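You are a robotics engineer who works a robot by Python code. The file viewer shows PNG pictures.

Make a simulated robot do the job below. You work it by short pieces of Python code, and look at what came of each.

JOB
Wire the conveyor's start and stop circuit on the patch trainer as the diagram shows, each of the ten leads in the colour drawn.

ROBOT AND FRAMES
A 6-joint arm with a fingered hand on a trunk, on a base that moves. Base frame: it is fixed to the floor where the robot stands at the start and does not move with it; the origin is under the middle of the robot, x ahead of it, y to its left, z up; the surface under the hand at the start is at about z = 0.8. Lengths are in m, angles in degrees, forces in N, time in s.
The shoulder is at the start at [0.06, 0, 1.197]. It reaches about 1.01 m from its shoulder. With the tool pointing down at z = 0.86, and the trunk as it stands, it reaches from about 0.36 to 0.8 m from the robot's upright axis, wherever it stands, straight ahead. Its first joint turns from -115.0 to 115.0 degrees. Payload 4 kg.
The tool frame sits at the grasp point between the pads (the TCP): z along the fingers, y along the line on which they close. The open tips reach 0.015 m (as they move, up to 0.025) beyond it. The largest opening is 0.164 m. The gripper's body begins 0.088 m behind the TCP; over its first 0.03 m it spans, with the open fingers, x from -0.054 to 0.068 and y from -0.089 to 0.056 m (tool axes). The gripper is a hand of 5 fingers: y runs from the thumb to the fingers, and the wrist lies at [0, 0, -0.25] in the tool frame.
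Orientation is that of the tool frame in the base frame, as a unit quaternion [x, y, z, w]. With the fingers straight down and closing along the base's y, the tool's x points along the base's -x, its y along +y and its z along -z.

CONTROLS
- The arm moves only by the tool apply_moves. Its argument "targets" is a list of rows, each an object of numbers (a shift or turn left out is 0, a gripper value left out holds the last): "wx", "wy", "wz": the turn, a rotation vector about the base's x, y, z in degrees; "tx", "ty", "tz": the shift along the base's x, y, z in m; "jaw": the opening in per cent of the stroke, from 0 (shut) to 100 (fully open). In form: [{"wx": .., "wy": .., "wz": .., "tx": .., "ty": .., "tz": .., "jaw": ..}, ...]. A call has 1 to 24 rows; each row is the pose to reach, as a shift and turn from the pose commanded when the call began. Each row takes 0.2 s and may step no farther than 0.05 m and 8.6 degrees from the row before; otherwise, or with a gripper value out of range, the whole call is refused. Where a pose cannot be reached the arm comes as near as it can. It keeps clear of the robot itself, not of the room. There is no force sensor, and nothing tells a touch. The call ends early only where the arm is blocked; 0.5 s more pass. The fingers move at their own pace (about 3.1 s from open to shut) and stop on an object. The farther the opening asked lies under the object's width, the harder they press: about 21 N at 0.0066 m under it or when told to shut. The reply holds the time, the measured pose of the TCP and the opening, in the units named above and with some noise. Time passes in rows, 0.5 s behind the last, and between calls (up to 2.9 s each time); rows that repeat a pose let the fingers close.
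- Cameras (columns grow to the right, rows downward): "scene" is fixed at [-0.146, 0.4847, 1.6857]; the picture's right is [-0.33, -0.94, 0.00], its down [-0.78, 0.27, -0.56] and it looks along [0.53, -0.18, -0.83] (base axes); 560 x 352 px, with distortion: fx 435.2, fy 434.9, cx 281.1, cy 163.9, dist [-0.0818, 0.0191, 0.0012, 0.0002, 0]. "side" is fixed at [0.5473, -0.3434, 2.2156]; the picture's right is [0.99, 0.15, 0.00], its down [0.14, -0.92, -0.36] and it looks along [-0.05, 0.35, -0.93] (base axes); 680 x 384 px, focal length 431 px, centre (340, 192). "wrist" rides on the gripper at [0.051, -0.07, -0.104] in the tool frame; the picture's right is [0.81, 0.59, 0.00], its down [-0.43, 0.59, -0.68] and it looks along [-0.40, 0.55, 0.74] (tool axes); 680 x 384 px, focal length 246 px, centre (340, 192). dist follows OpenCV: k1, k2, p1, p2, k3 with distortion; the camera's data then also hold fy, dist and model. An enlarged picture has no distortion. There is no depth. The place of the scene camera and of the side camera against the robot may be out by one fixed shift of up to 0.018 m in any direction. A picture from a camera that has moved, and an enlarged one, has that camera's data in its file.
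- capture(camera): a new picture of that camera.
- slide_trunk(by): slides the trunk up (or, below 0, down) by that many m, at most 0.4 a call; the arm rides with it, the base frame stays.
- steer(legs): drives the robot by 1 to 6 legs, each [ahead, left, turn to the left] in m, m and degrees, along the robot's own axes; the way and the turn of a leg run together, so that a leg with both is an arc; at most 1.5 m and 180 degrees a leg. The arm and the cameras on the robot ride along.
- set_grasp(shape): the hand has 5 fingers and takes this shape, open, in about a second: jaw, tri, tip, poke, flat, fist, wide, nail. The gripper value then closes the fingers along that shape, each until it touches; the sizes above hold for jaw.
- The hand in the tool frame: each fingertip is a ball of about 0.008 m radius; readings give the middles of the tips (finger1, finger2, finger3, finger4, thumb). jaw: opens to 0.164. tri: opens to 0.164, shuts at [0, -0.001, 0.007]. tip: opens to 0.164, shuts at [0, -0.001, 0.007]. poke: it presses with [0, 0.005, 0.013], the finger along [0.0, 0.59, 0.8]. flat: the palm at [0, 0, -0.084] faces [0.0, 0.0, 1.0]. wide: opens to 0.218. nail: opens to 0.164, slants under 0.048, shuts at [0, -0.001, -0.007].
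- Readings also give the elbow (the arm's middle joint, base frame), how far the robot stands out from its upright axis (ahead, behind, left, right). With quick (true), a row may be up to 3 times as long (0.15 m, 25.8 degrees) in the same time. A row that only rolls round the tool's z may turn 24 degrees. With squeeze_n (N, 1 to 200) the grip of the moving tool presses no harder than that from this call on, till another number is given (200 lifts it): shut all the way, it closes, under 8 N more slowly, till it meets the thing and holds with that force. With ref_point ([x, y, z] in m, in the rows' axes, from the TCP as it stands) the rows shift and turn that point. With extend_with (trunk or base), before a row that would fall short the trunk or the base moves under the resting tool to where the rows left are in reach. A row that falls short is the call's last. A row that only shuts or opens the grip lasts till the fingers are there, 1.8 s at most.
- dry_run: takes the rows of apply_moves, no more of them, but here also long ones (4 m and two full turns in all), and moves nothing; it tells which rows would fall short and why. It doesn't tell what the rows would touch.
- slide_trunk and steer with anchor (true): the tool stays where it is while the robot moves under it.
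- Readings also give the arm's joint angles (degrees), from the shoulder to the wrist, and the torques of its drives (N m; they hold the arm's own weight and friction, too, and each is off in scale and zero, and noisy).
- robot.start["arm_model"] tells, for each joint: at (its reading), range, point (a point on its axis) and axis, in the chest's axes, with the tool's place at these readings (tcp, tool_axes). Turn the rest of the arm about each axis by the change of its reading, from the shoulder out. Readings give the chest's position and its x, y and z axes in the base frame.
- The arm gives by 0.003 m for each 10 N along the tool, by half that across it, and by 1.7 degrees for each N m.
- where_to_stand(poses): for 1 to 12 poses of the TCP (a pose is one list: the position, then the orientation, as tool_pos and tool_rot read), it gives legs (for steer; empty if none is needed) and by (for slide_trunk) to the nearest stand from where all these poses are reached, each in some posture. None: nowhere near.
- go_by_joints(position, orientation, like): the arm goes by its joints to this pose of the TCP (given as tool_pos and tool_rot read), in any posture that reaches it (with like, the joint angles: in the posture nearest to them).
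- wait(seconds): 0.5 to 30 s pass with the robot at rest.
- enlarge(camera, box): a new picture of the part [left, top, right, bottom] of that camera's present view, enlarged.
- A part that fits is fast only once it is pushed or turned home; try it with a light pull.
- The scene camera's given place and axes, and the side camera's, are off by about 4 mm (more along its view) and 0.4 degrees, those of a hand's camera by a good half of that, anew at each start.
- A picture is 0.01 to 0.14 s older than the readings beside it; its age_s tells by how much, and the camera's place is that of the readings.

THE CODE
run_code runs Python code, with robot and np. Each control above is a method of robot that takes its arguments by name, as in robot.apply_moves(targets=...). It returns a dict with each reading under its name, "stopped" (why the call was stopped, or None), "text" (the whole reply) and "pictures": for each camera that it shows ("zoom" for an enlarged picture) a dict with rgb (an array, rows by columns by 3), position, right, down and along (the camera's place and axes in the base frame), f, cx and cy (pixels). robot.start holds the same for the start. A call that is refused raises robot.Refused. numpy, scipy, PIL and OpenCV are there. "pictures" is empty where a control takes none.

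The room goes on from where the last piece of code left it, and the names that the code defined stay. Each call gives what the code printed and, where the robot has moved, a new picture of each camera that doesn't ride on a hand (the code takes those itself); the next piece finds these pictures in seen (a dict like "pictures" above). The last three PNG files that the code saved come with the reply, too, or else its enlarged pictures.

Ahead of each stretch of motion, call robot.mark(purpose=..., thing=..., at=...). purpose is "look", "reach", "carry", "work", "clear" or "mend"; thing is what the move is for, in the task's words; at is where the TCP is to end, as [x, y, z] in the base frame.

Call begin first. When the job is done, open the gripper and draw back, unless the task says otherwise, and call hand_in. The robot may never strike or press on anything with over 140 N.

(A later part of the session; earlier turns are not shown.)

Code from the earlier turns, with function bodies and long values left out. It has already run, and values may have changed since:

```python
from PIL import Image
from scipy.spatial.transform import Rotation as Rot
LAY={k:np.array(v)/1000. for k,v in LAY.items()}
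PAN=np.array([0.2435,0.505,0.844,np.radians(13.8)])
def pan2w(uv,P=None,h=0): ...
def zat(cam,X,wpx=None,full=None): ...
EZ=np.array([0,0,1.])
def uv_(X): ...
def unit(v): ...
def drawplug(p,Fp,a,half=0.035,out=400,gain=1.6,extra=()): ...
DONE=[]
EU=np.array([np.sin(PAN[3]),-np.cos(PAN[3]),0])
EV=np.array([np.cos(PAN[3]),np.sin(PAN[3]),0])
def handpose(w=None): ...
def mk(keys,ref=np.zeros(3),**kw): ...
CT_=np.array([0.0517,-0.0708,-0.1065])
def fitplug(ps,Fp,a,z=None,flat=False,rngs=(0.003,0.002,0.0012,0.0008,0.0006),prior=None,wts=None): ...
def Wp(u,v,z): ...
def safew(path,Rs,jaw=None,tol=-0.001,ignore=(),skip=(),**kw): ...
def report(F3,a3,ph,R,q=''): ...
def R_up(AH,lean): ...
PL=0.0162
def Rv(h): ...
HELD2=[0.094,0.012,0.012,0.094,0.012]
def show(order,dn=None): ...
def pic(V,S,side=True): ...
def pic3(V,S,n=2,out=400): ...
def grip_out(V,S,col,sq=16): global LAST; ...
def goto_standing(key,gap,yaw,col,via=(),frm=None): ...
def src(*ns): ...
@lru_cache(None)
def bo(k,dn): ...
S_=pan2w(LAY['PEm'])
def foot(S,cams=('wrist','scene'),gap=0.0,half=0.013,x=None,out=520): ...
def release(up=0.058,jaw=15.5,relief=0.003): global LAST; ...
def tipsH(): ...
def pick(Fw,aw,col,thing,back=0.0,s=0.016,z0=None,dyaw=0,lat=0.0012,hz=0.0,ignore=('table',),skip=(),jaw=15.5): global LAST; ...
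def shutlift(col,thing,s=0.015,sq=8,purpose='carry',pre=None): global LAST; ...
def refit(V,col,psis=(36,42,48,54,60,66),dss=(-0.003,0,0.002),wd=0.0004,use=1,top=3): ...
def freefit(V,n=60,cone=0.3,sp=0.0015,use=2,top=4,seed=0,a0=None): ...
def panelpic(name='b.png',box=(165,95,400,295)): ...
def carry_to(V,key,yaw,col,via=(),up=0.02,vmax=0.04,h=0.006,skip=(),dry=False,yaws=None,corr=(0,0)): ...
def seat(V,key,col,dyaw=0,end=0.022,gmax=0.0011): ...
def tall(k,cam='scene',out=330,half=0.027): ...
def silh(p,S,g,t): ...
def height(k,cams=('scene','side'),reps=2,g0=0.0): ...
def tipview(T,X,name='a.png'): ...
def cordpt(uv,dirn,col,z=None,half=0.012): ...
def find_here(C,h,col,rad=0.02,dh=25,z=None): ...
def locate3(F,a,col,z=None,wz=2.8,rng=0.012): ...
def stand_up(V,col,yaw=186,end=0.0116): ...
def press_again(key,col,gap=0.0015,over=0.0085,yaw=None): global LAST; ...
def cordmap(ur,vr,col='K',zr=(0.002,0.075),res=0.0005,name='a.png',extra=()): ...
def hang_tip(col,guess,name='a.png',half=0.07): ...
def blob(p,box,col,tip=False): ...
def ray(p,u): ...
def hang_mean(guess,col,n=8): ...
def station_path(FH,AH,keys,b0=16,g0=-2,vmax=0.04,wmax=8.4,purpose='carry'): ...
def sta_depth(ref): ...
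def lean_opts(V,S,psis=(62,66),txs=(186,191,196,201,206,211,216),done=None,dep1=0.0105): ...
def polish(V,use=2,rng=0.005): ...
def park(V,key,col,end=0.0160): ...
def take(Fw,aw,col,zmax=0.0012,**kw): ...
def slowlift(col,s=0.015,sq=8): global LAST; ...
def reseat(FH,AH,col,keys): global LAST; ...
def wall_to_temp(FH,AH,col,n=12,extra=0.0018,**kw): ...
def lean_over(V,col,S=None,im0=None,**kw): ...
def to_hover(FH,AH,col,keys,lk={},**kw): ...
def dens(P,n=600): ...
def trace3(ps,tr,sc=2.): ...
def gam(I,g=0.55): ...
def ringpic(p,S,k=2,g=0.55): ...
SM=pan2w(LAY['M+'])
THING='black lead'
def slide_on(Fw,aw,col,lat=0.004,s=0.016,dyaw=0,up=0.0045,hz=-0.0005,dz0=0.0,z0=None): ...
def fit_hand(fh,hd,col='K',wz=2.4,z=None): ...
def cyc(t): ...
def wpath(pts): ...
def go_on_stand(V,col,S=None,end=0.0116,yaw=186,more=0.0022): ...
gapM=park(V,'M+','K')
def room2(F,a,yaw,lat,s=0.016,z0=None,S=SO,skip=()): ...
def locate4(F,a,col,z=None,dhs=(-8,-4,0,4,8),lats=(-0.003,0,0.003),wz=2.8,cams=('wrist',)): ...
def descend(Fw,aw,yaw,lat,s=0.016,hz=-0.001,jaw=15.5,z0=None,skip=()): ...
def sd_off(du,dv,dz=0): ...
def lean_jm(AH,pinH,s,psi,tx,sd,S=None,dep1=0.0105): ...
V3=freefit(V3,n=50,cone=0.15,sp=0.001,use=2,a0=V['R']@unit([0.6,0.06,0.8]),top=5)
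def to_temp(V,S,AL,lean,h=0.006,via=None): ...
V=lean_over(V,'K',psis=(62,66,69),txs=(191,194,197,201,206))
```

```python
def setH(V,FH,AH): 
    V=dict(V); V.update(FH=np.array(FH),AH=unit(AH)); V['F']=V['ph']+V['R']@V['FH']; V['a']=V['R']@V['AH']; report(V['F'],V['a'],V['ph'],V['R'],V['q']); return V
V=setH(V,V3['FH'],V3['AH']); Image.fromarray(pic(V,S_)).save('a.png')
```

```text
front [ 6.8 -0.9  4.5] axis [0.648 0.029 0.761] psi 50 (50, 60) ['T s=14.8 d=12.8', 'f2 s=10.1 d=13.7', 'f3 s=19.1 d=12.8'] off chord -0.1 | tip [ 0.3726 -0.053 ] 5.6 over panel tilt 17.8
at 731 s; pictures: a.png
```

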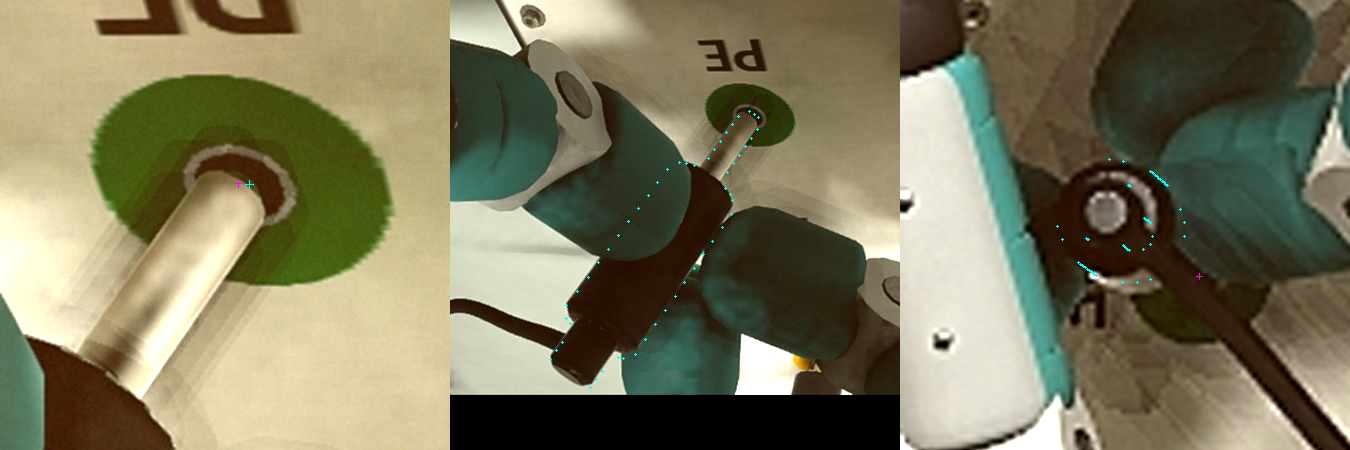

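```python
def lateral(V):
    F0,a0=V['F'],V['a']; dr=unit(F0-V['cam']); pr=lambda f,b:np.r_[(f-F0)@dr/0.0001,(f-F0)@a0/0.0004,(b-a0)/0.004]
    F,a,q=fitplug(V['L'][:1],F0,a0,rngs=(0.0012,0.0008,0.0005),prior=pr); V=dict(V); V.update(F=F,a=a,q=q); V['FH'],V['AH']=report(F,a,V['ph'],V['R'],q); return V
V=lateral(V)
V,ok=stand_up(V,'K'); print(ok)
Image.fromarray(gam(robot.capture(camera='wrist')['pictures']['wrist']['rgb'],0.7)).resize((1020,576),Image.LANCZOS).save('c.png')
```

```text
front [ 6.8 -1.2  4.6] axis [0.649 0.028 0.761] psi 50 (28, 36) ['T s=14.8 d=12.6', 'f2 s=10.1 d=14.0', 'f3 s=19.2 d=13.0'] off chord 0.2 | tip [ 0.3729 -0.0532] 5.5 over panel tilt 17.8
t 731.9 width 0.0109 
wrist tied to ['PEm', '13'] shift [-0.3  0.2 -0.3] [ 0.04 -0.01 -0.03] rms 0.1
front [ 6.3 -0.9  4.8] axis [0.635 0.039 0.771] psi 50 (27, 30) ['T s=14.9 d=12.8', 'f2 s=10.0 d=14.1', 'f3 s=18.8 d=12.9'] off chord 0.3 | tip [ 0.3754 -0.0472] -2.8 over panel tilt 17.3
t 733.9 width 0.0101 
wrist tied to ['13'] shift [-0.9  1.  -0.3] [0.   0.01 0.03] rms 0.0
front [ 2.7 -2.4  6.6] axis [ 0.424 -0.066  0.903] psi 65 (19, 22) ['T s=14.2 d=12.9', 'f2 s=14.6 d=12.9', 'f3 s=18.4 d=12.7'] off chord 1.0 | tip [ 0.3756 -0.0472] -9.8 over panel tilt 2.0
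rows 8 joint margin 7 chest 0.127 step 32 min q5 12 end [ 19.  30. 130.   0.  20. -26.] {'panel': 6, 'table': 15, 'A1l': 29}
t 736.1 err mm [ 0.7  0.5 -2.2] deg 0.79 width 0.025 q [19.1, 28.7, 0.0, 131.2, 0.3, 19.4, -26.1]
wrist tied to ['24'] shift [-0.3 -0.3 -0.4] [-0.01  0.01 -0.  ] rms 0.0
front [-0.4 -0.2 16.5] axis [ 0.027 -0.021  0.999] psi 88 (25, 26) ['T s=24.4 d=20.8', 'f2 s=24.2 d=21.3', 'f3 s=25.5 d=19.7'] off chord -5.0 | tip [ 0.376  -0.0473] -10.3 over panel tilt 1.5
True
at 736 s; pictures: scene, side, b.png, a.png, c.png
```

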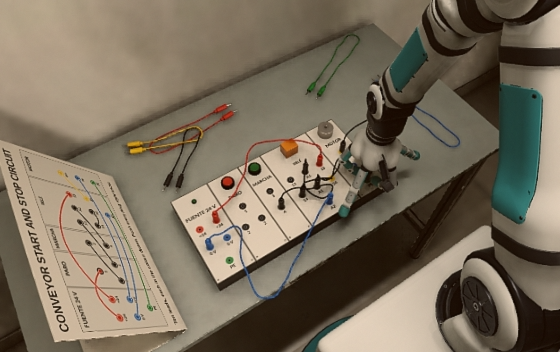

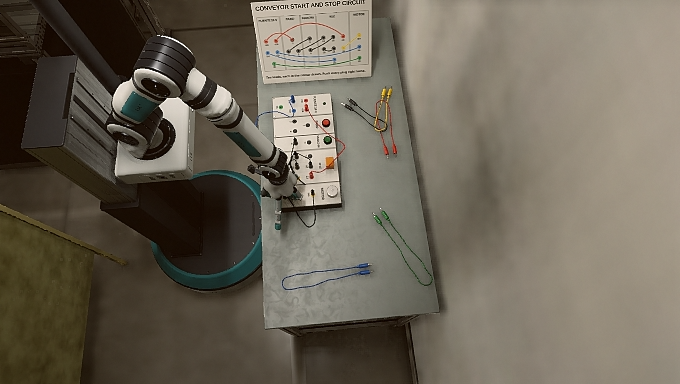

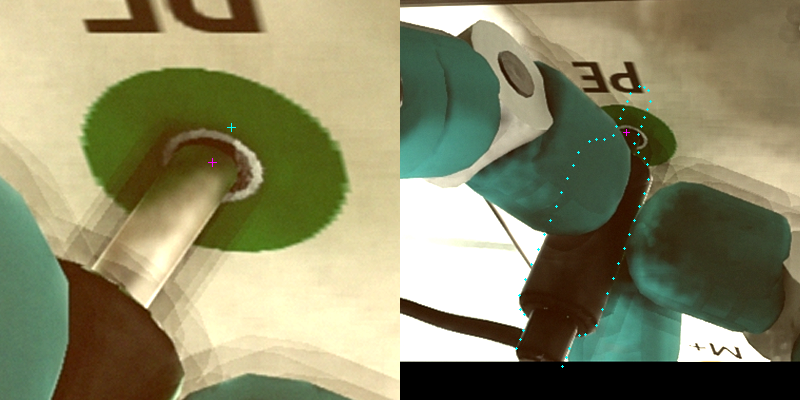

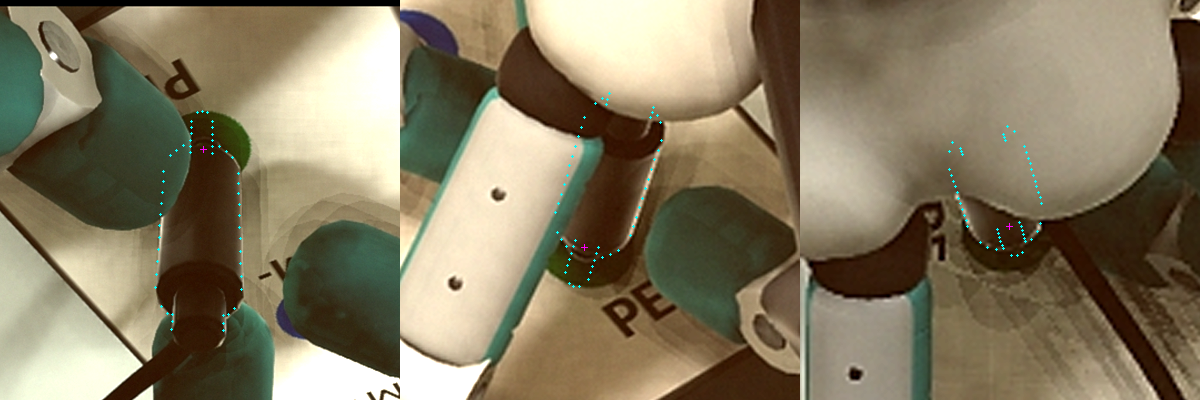

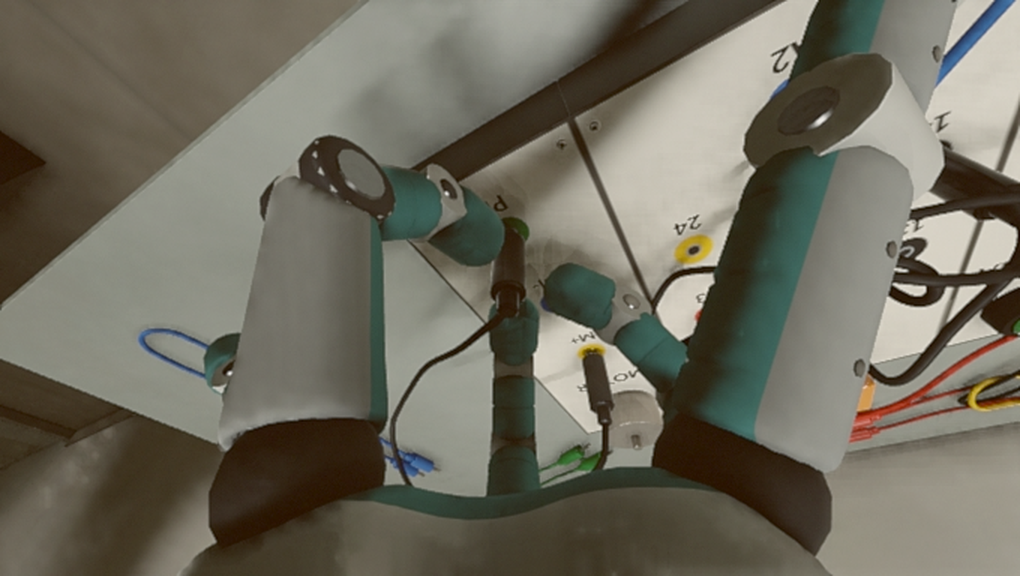

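```python
V=grip_out(V,S_,'K'); Image.fromarray(pic3(V,S_)).save('b.png')
if V['q'][0]>=16 and abs(V['FH'][2]-0.0195)<0.004:
    V=carry_to(V,'3',258,'K',via=[(0.37,-0.042,0.085),(0.31,-0.01,0.135),(0.22,0.035,0.135),(0.178,0.047,0.09)])
    panelpic('c.png',(225,110,375,230))
```

```text
centre [ 0.7 -0.9  2.7]
shut 738.1 0.0064
t 739.5 width 0.0062 
wrist tied to ['PEm', '24'] shift [-0.5 -0.8 -0.3] [ 0.    0.01 -0.03] rms 0.1
front [ 0.2  0.4 20.1] axis [0.014 0.009 1.   ] psi 89 ((20, 21), 'axial 0.0 3.5') ['T s=27.8 d=11.1', 'f2 s=27.5 d=11.2', 'f3 s=27.6 d=12.1'] off chord -3.6 | tip [ 0.3776 -0.0456] 8.9 over panel tilt 1.2
rows 12 joint margin 16 chest 0.148 step 6 min q5 25 end [ -9.  34. 117.   0.  30. -69.] {'button': 30, 'relay': 22, 'panel': 29, '4': 30}
t 743.0 err mm [-0.2  0.7 -0.2] deg 0.60 width 0.0062 q [-9.3, 33.2, 0.0, 116.9, -0.3, 30.3, -68.1]
wrist tied to ['13', '3', '2r'] shift [ 0.1  1.9 -1. ] [ 0.02 -0.   -0.06] rms 0.3
front [ 0.1  0.5 20.6] axis [0.012 0.006 1.   ] psi 89 ((23, 24), 'axial 0.2 3.3') ['T s=28.3 d=11.3', 'f2 s=28.1 d=11.1', 'f3 s=28.1 d=11.9'] off chord -3.6 | tip [0.1742 0.0471] 5.3 over panel tilt 1.0
tip off the hole [-1.2 -0.1  5.3]
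at 743 s; pictures: scene, side, b.png, a.png, c.png
```

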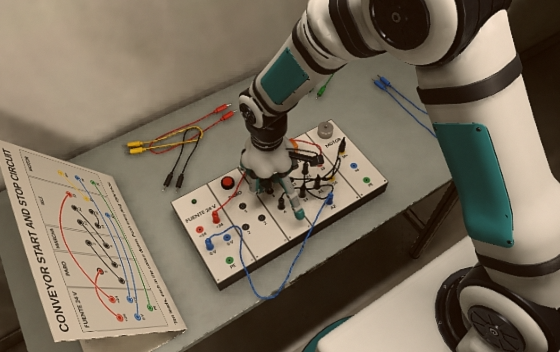

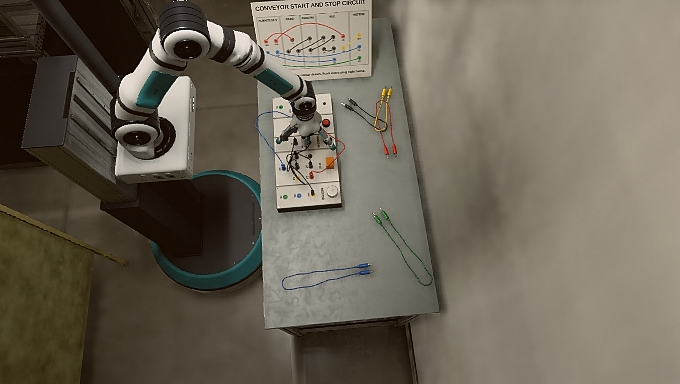

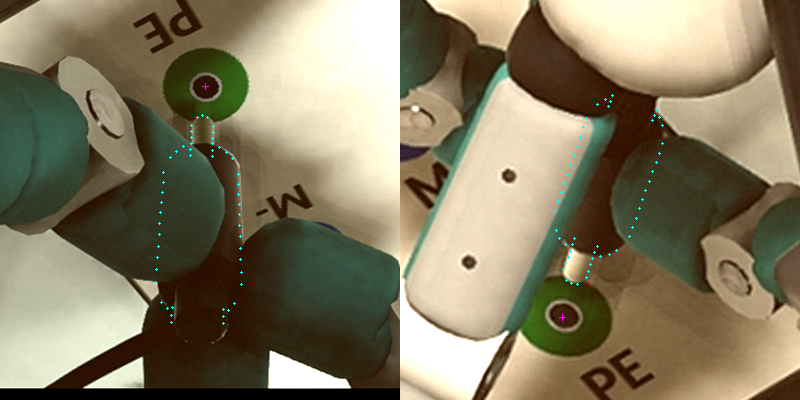

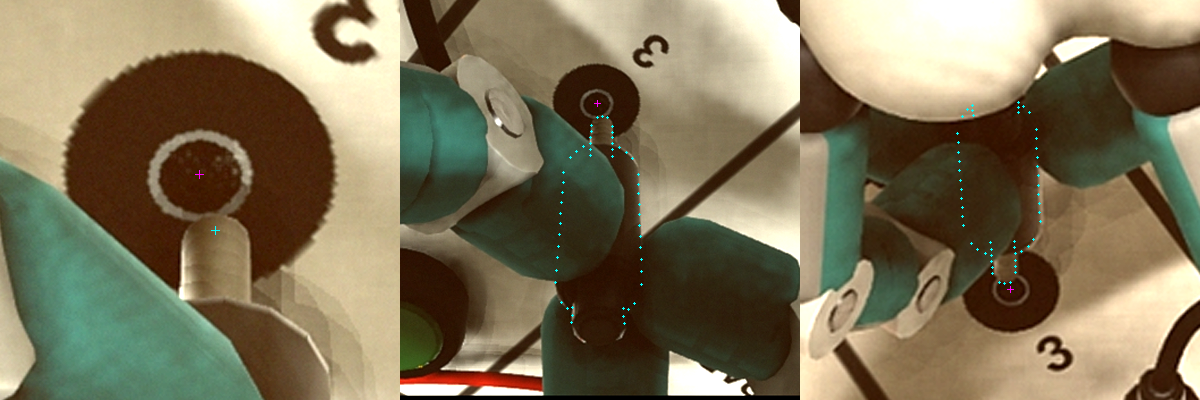

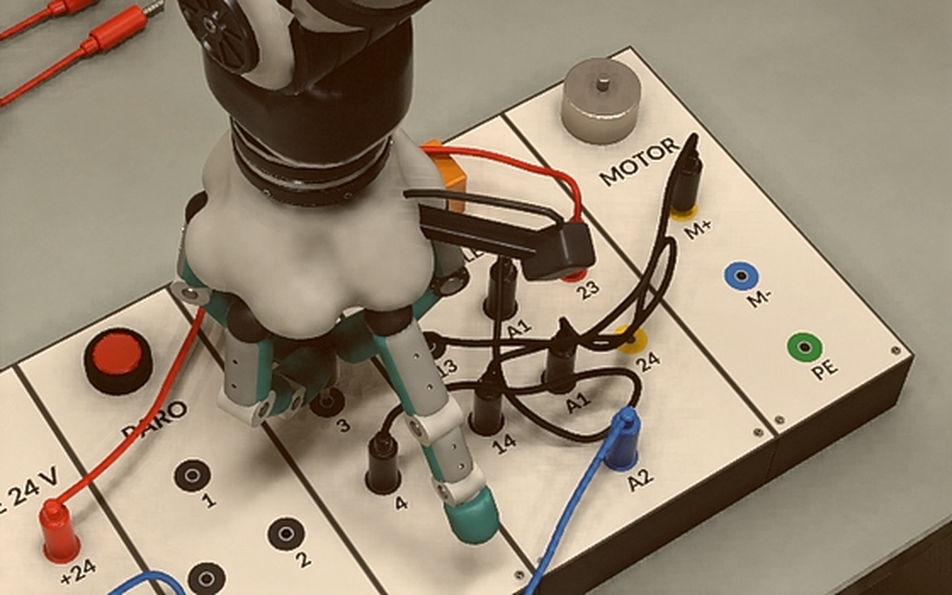

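```python
V=seat(V,'3','K',end=0.025)
panelpic('c.png',(225,110,375,230))
Image.fromarray(gam(robot.capture(camera='wrist')['pictures']['wrist']['rgb'],0.7)).resize((1020,576),Image.LANCZOS).save('a.png')
dn=[k for k in DONE if k!='M+']; show(['M+'],dn); show(['2l'],dn)
```

```text
t 745.1 width 0.0074 
wrist tied to ['13', '2r', 'PEf'] shift [-0.2  0.8 -0.1] [ 0.02  0.01 -0.03] rms 0.2
front [ 0.5  0.5 17.5] axis [-0.002  0.01   1.   ] psi 89 (10, 13) ['T s=26.2 d=11.0', 'f2 s=25.4 d=11.2', 'f3 s=25.6 d=12.9'] off chord -4.1 | tip [0.1753 0.0471] -16.0 over panel tilt 0.3
gap under the body 0.2 mm, hand over panel 17.8
[0.21, -11.22, -0.55, -0.85, 0.1, -0.4, 0.02]
arm gave 6.0 mm
t 746.8 width 0.0258
M+ 6-6(2@6) 30-30(5@30) 54-57(5@54) 105-111(7@108) 150-150(2@150) 174-174(5@174) 198-210(5@198) 249-273(15@261) 321-327(7@324)
2l 81-150(18@138) 174-174(3@174) 210-213(6@213) 237-243(6@240) 297-330(12@315) 354-357(6@357)
at 747 s; pictures: scene, side, b.png, c.png, a.png
```

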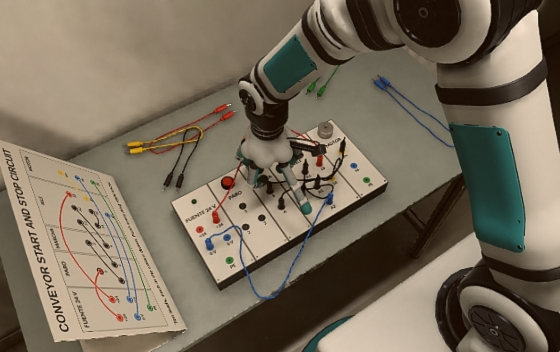

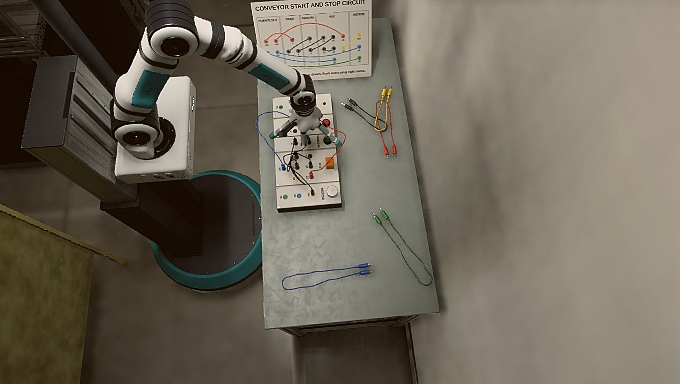

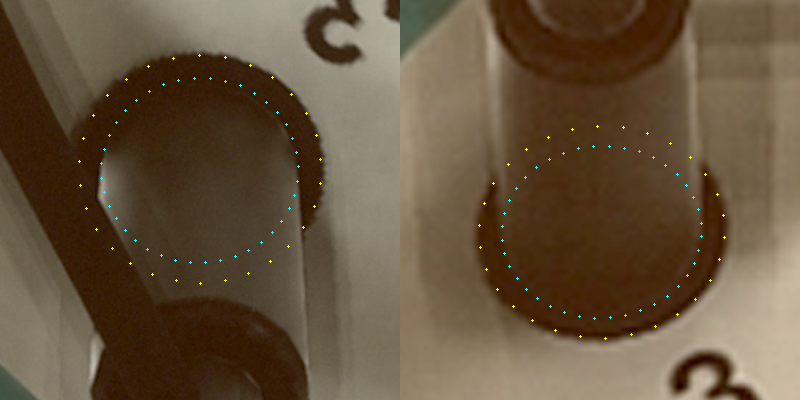

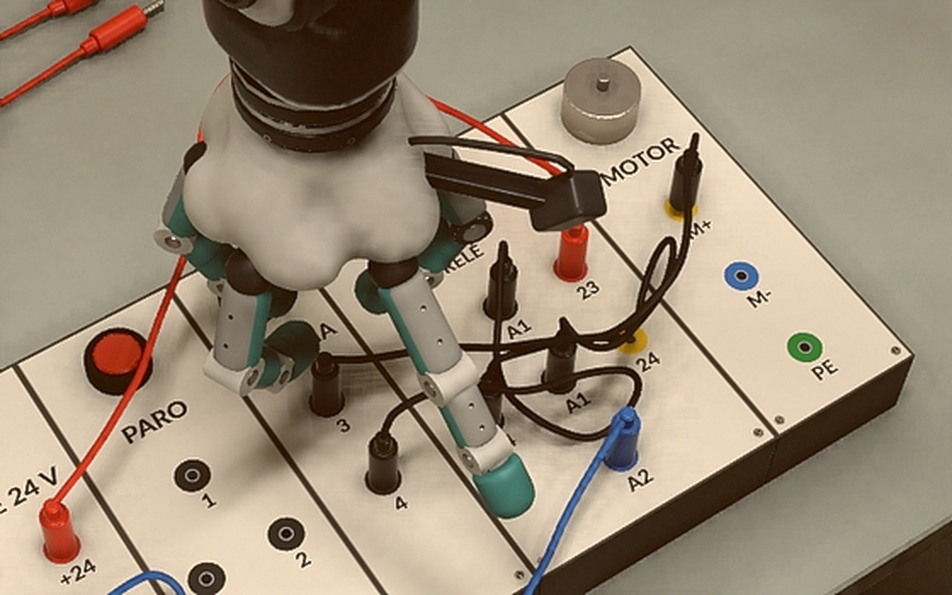

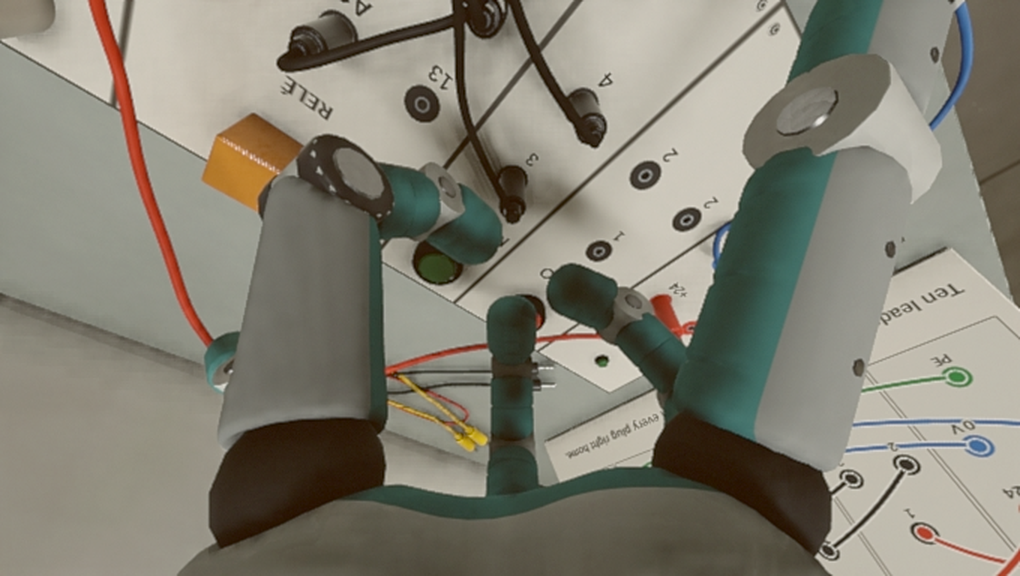

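```python
ph,R=handpose(); T4=ph+R@np.array([-0.111,-0.036,-0.012]); print(np.round(uv_(T4),3),T4[2]-PAN[2])
tipview(T4,T4,'a.png'); Image.fromarray(gam(zat('wrist',T4,200)['rgb'],0.7)).save('b.png')
```

```text
[0.236 0.147 0.927] 0.08582140594354593
at 747 s; pictures: a.png, b.png
```

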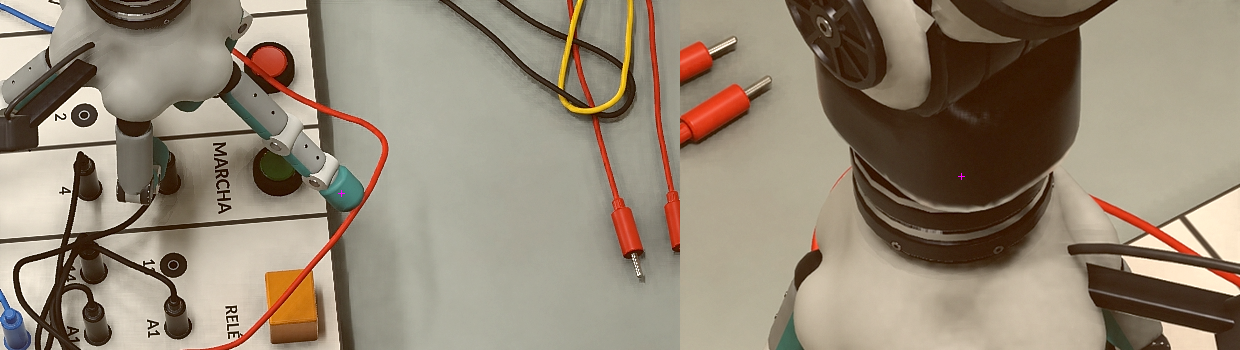

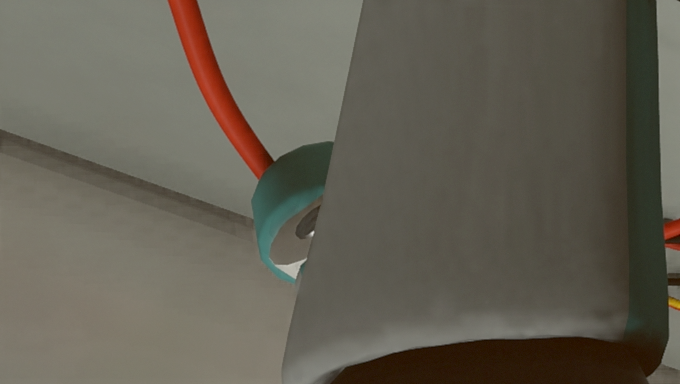

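```python
V=goto_standing('M+',gapM,203,'K',via=[(0.18,0.025,0.095,257),(0.23,0.01,0.135,245),(0.32,0.03,0.135,218),(0.37,0.046,0.10,204)])
Image.fromarray(gam(robot.capture(camera='wrist')['pictures']['wrist']['rgb'],0.7)).resize((1020,576),Image.LANCZOS).save('b.png')
panelpic('c.png',(180,120,380,300)); print('3',height('3'))
```

```text
rows 12 joint margin 21 chest 0.167 step 5 min q5 29 end [ 15.  38. 114.   0.  29. -39.] {'motor': 8, 'panel': 20, '23': 21, 'A2': 8, 'A1l': 18}
t 749.4 err mm [-0.3 -0.6 -2.2] deg 0.33 width 0.0247 q [15.5, 36.8, 0.0, 114.3, 0.1, 28.6, -38.9]
wrist tied to ['M-', '24'] shift [-0.1 -0.2 -1.4] [-0.    0.01 -0.02] rms 0.1
front [ 1.1 -0.3 18.1] axis [ 0.009 -0.008  1.   ] psi 89 (23, 23) ['T s=24.0 d=20.2', 'f2 s=24.7 d=20.8', 'f3 s=24.9 d=21.3'] off chord -6.8 | tip [0.3761 0.0471] -11.8 over panel tilt 0.4
3 (np.float64(-0.3870494665214203), array([-0.0643,  0.4295]), [[17, 10, 5, 11], [11, 10, 8, 11]], 0.17732552064127183)
at 749 s; pictures: scene, side, a.png, b.png, c.png
```

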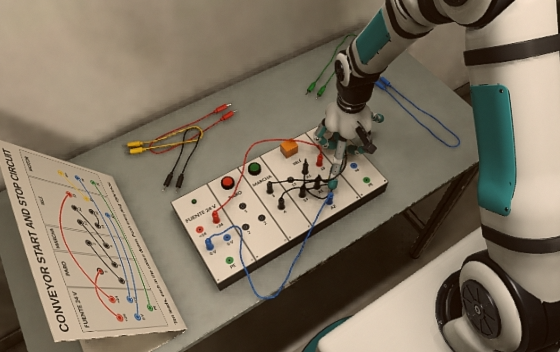

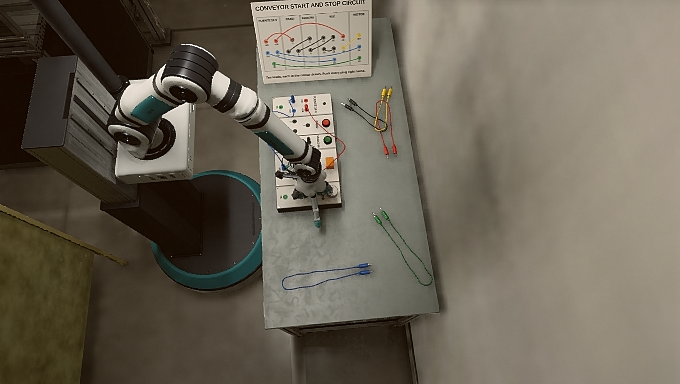

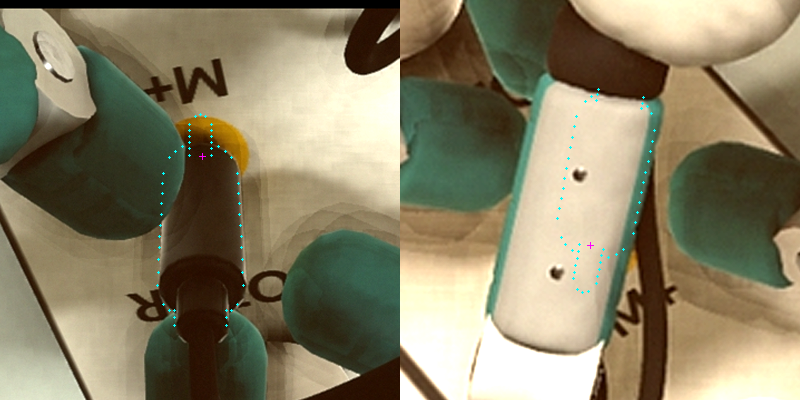

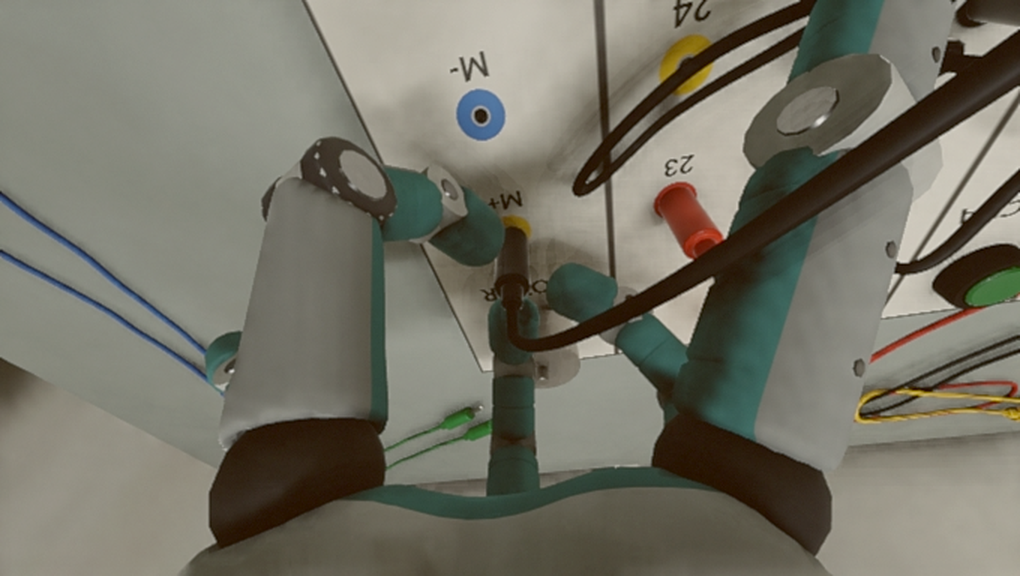

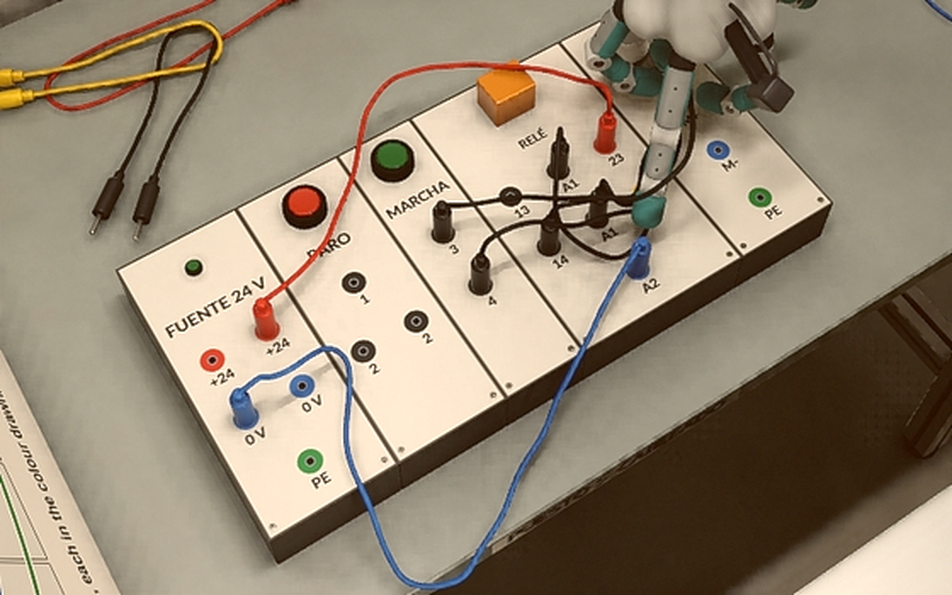

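```python
DONE.remove('M+'); V=grip_out(V,SM,'K'); Image.fromarray(pic3(V,SM)).save('a.png')
robot.mark(purpose='carry',thing=THING+' to socket 2',at=list(map(float,pan2w(LAY['2l'])+0.042*EZ)))
ks=[(0.376,0.046,0.09,198),(0.365,0.035,0.15,165),(0.33,0.0,0.195,140)]
safew(mk([(Wp(u,v,PAN[2]+z),Rv(h)) for u,v,z,h in ks],vmax=0.04,wmax=8.4,vend=0.6),HELD2,jaw=0)
panelpic('c.png',(225,50,425,230))
Image.fromarray(gam(robot.capture(camera='wrist')['pictures']['wrist']['rgb'],0.7)).resize((1020,576),Image.LANCZOS).save('b.png')
```

```text
centre [-0.6  0.6  1.1]
shut 751.1 0.0071
t 752.6 width 0.0071 
wrist tied to ['M-', '24', 'M+'] shift [-0.6 -0.5  0. ] [-0.    0.01 -0.02] rms 0.1
front [ 0.5  0.6 20.4] axis [0.025 0.016 1.   ] psi 88 ((22, 23), 'axial -0.4 3.4') ['T s=27.1 d=12.4', 'f2 s=28.4 d=11.8', 'f3 s=27.4 d=12.1'] off chord -3.6 | tip [0.3746 0.047 ] 8.2 over panel tilt 1.7
rows 10 joint margin 23 chest 0.168 step 9 min q5 32 end [ 11.   9. 124.   0.  46.  29.] {'A1l': 23}
t 755.0 err mm [-0.5 -0.3 -0.7] deg 0.26 width 0.0065 q [11.2, 9.0, 0.0, 124.0, 0.2, 47.3, 28.5]
at 755 s; pictures: scene, side, a.png, c.png, b.png
```

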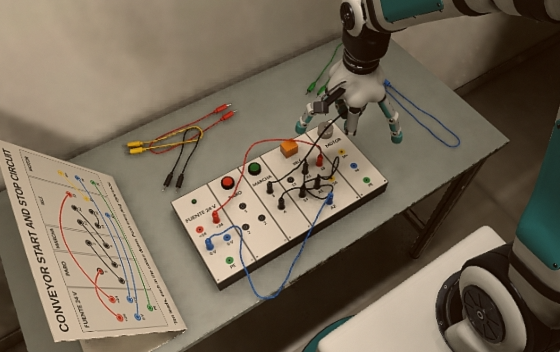

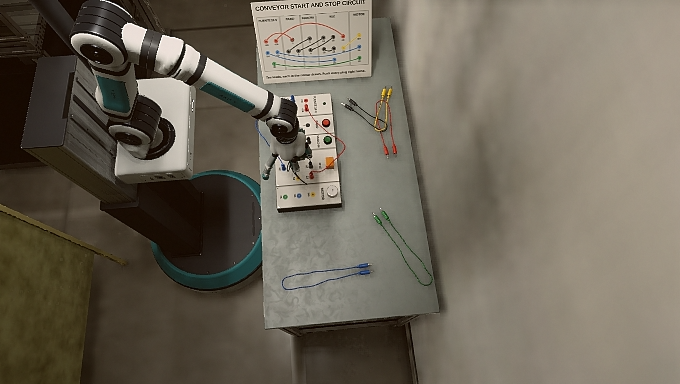

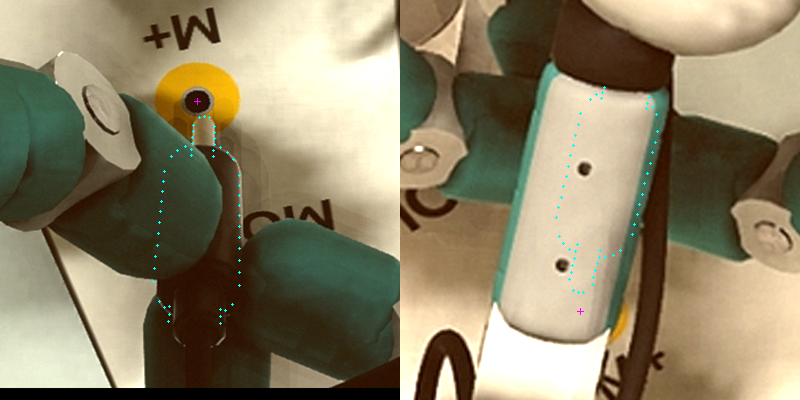

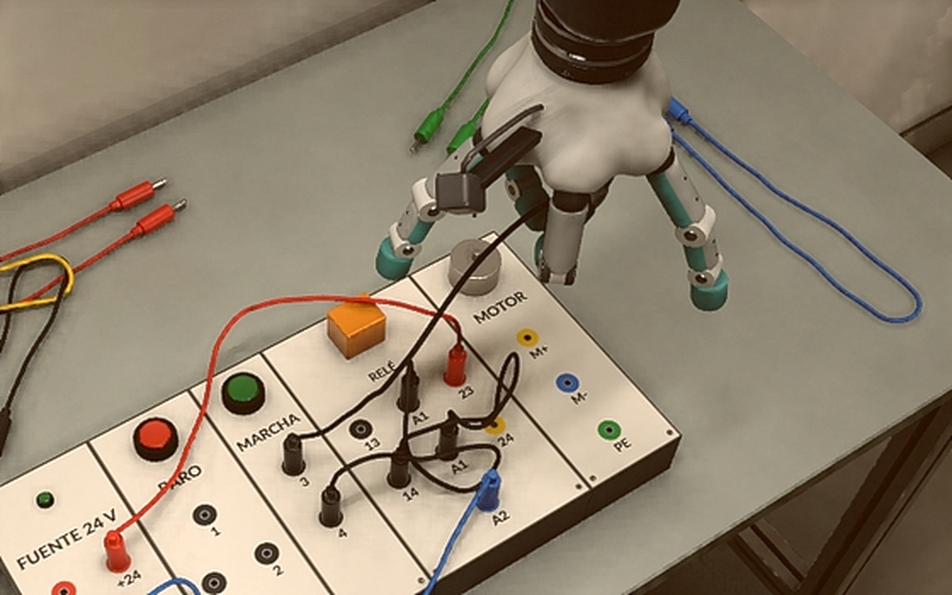

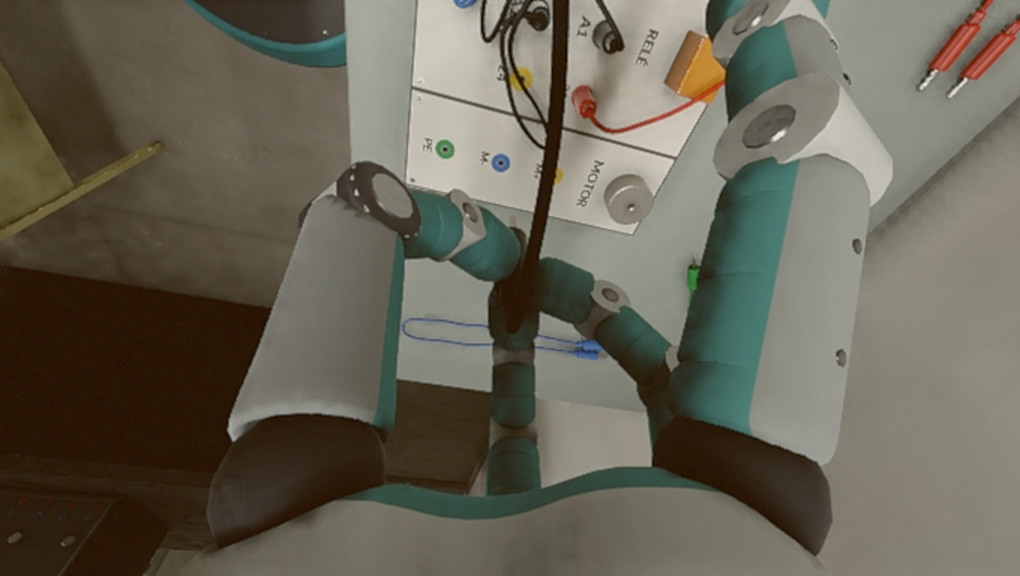

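```python
V=carry_to(V,'2l',138,'K',via=[(0.23,-0.04,0.205),(0.12,-0.05,0.175),(0.088,-0.012,0.115),(0.086,0.0,0.085)])
panelpic('c.png',(180,130,350,290))
Image.fromarray(gam(robot.capture(camera='wrist')['pictures']['wrist']['rgb'],0.7)).resize((1020,576),Image.LANCZOS).save('b.png')
```

```text
rows 12 joint margin 14 chest 0.133 step 7 min q5 27 end [-22.  32. 121.   0.  27.  64.] {'panel': 29, '0Vl': 22, '+24r': 26}
t 757.9 err mm [-0.5  0.9 -0.5] deg 0.41 width 0.0066 q [-22.0, 30.5, 0.0, 121.5, 0.5, 27.7, 63.2]
wrist tied to ['0Vr', '2l', '1', 'PEm'] shift [-0.8  1.9  0.4] [ 0.02  0.02 -0.01] rms 0.2
front [ 0.4  1.  20.1] axis [0.017 0.01  1.   ] psi 89 ((24, 25), 'axial -0.2 5.8') ['T s=27.3 d=11.8', 'f2 s=28.2 d=11.3', 'f3 s=27.1 d=11.7'] off chord -3.8 | tip [ 0.0836 -0.0018] 7.7 over panel tilt 1.5
tip off the hole [-1.6 -1.8  7.7]
at 758 s; pictures: scene, side, a.png, c.png, b.png
```

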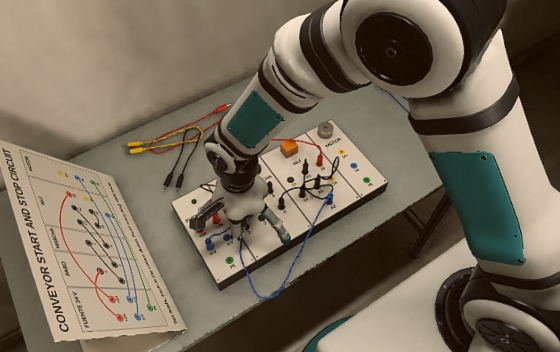

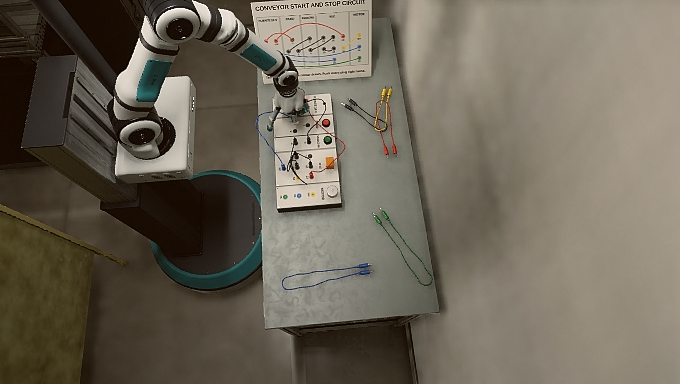

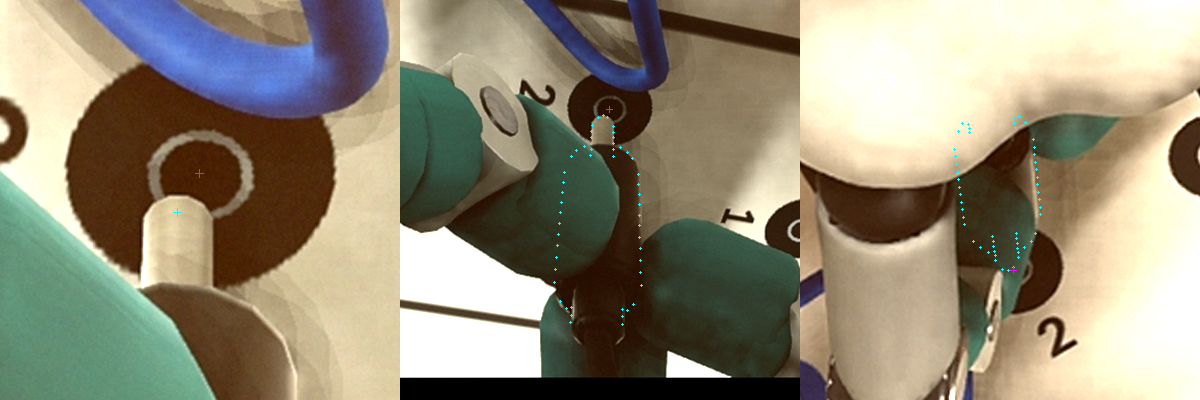

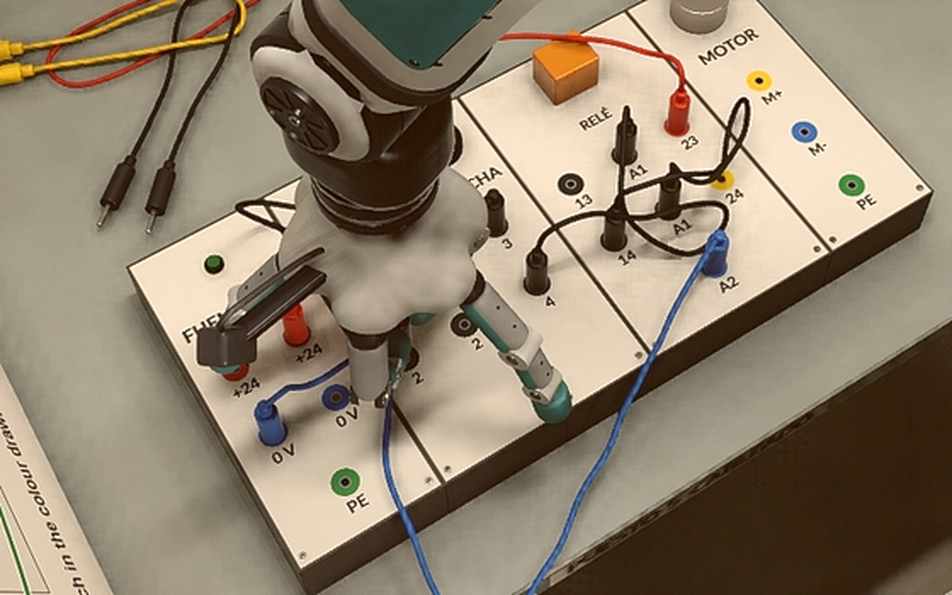

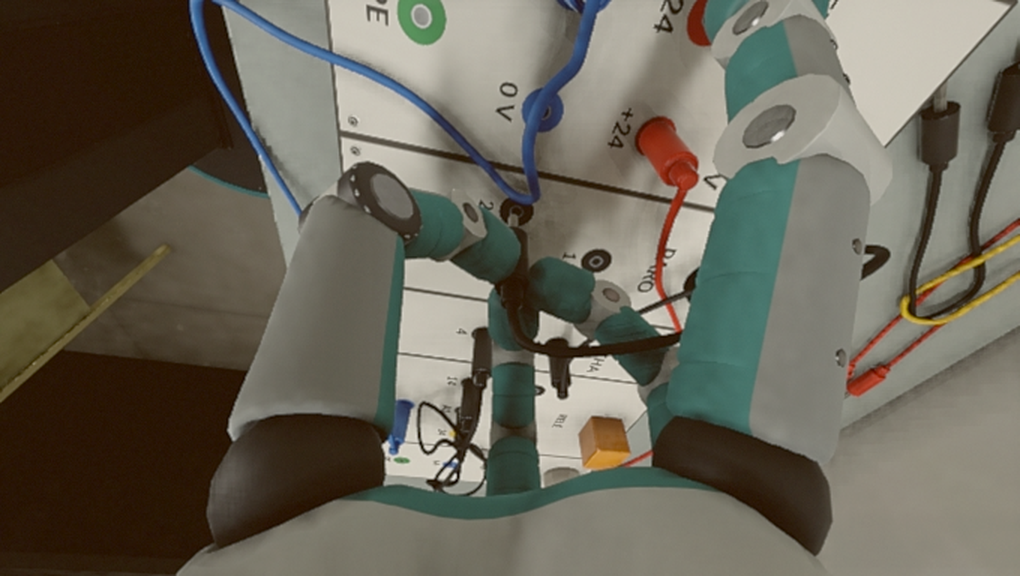

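```python
V=seat(V,'2l','K',end=0.025)
panelpic('c.png',(180,130,350,290))
Image.fromarray(gam(robot.capture(camera='wrist')['pictures']['wrist']['rgb'],0.7)).resize((1020,576),Image.LANCZOS).save('a.png')
```

```text
t 760.1 width 0.0082 
wrist tied to ['0Vr'] shift [-1.2  1.2 -0.5] [ 0.01  0.01 -0.  ] rms 0.0
front [-0.3 -0.1 17.8] axis [-0.029 -0.022  0.999] psi 88 (13, 13) ['T s=25.7 d=11.4', 'f2 s=26.5 d=11.1', 'f3 s=24.8 d=12.2'] off chord -3.8 | tip [ 0.0853 -0.0005] -17.0 over panel tilt 1.6
gap under the body -0.8 mm, hand over panel 17.0
[0.02, -11.63, -1.28, -2.02, 0.04, -0.94, 0.14]
arm gave 5.7 mm
t 761.8 width 0.0257
at 762 s; pictures: scene, side, b.png, c.png, a.png
```

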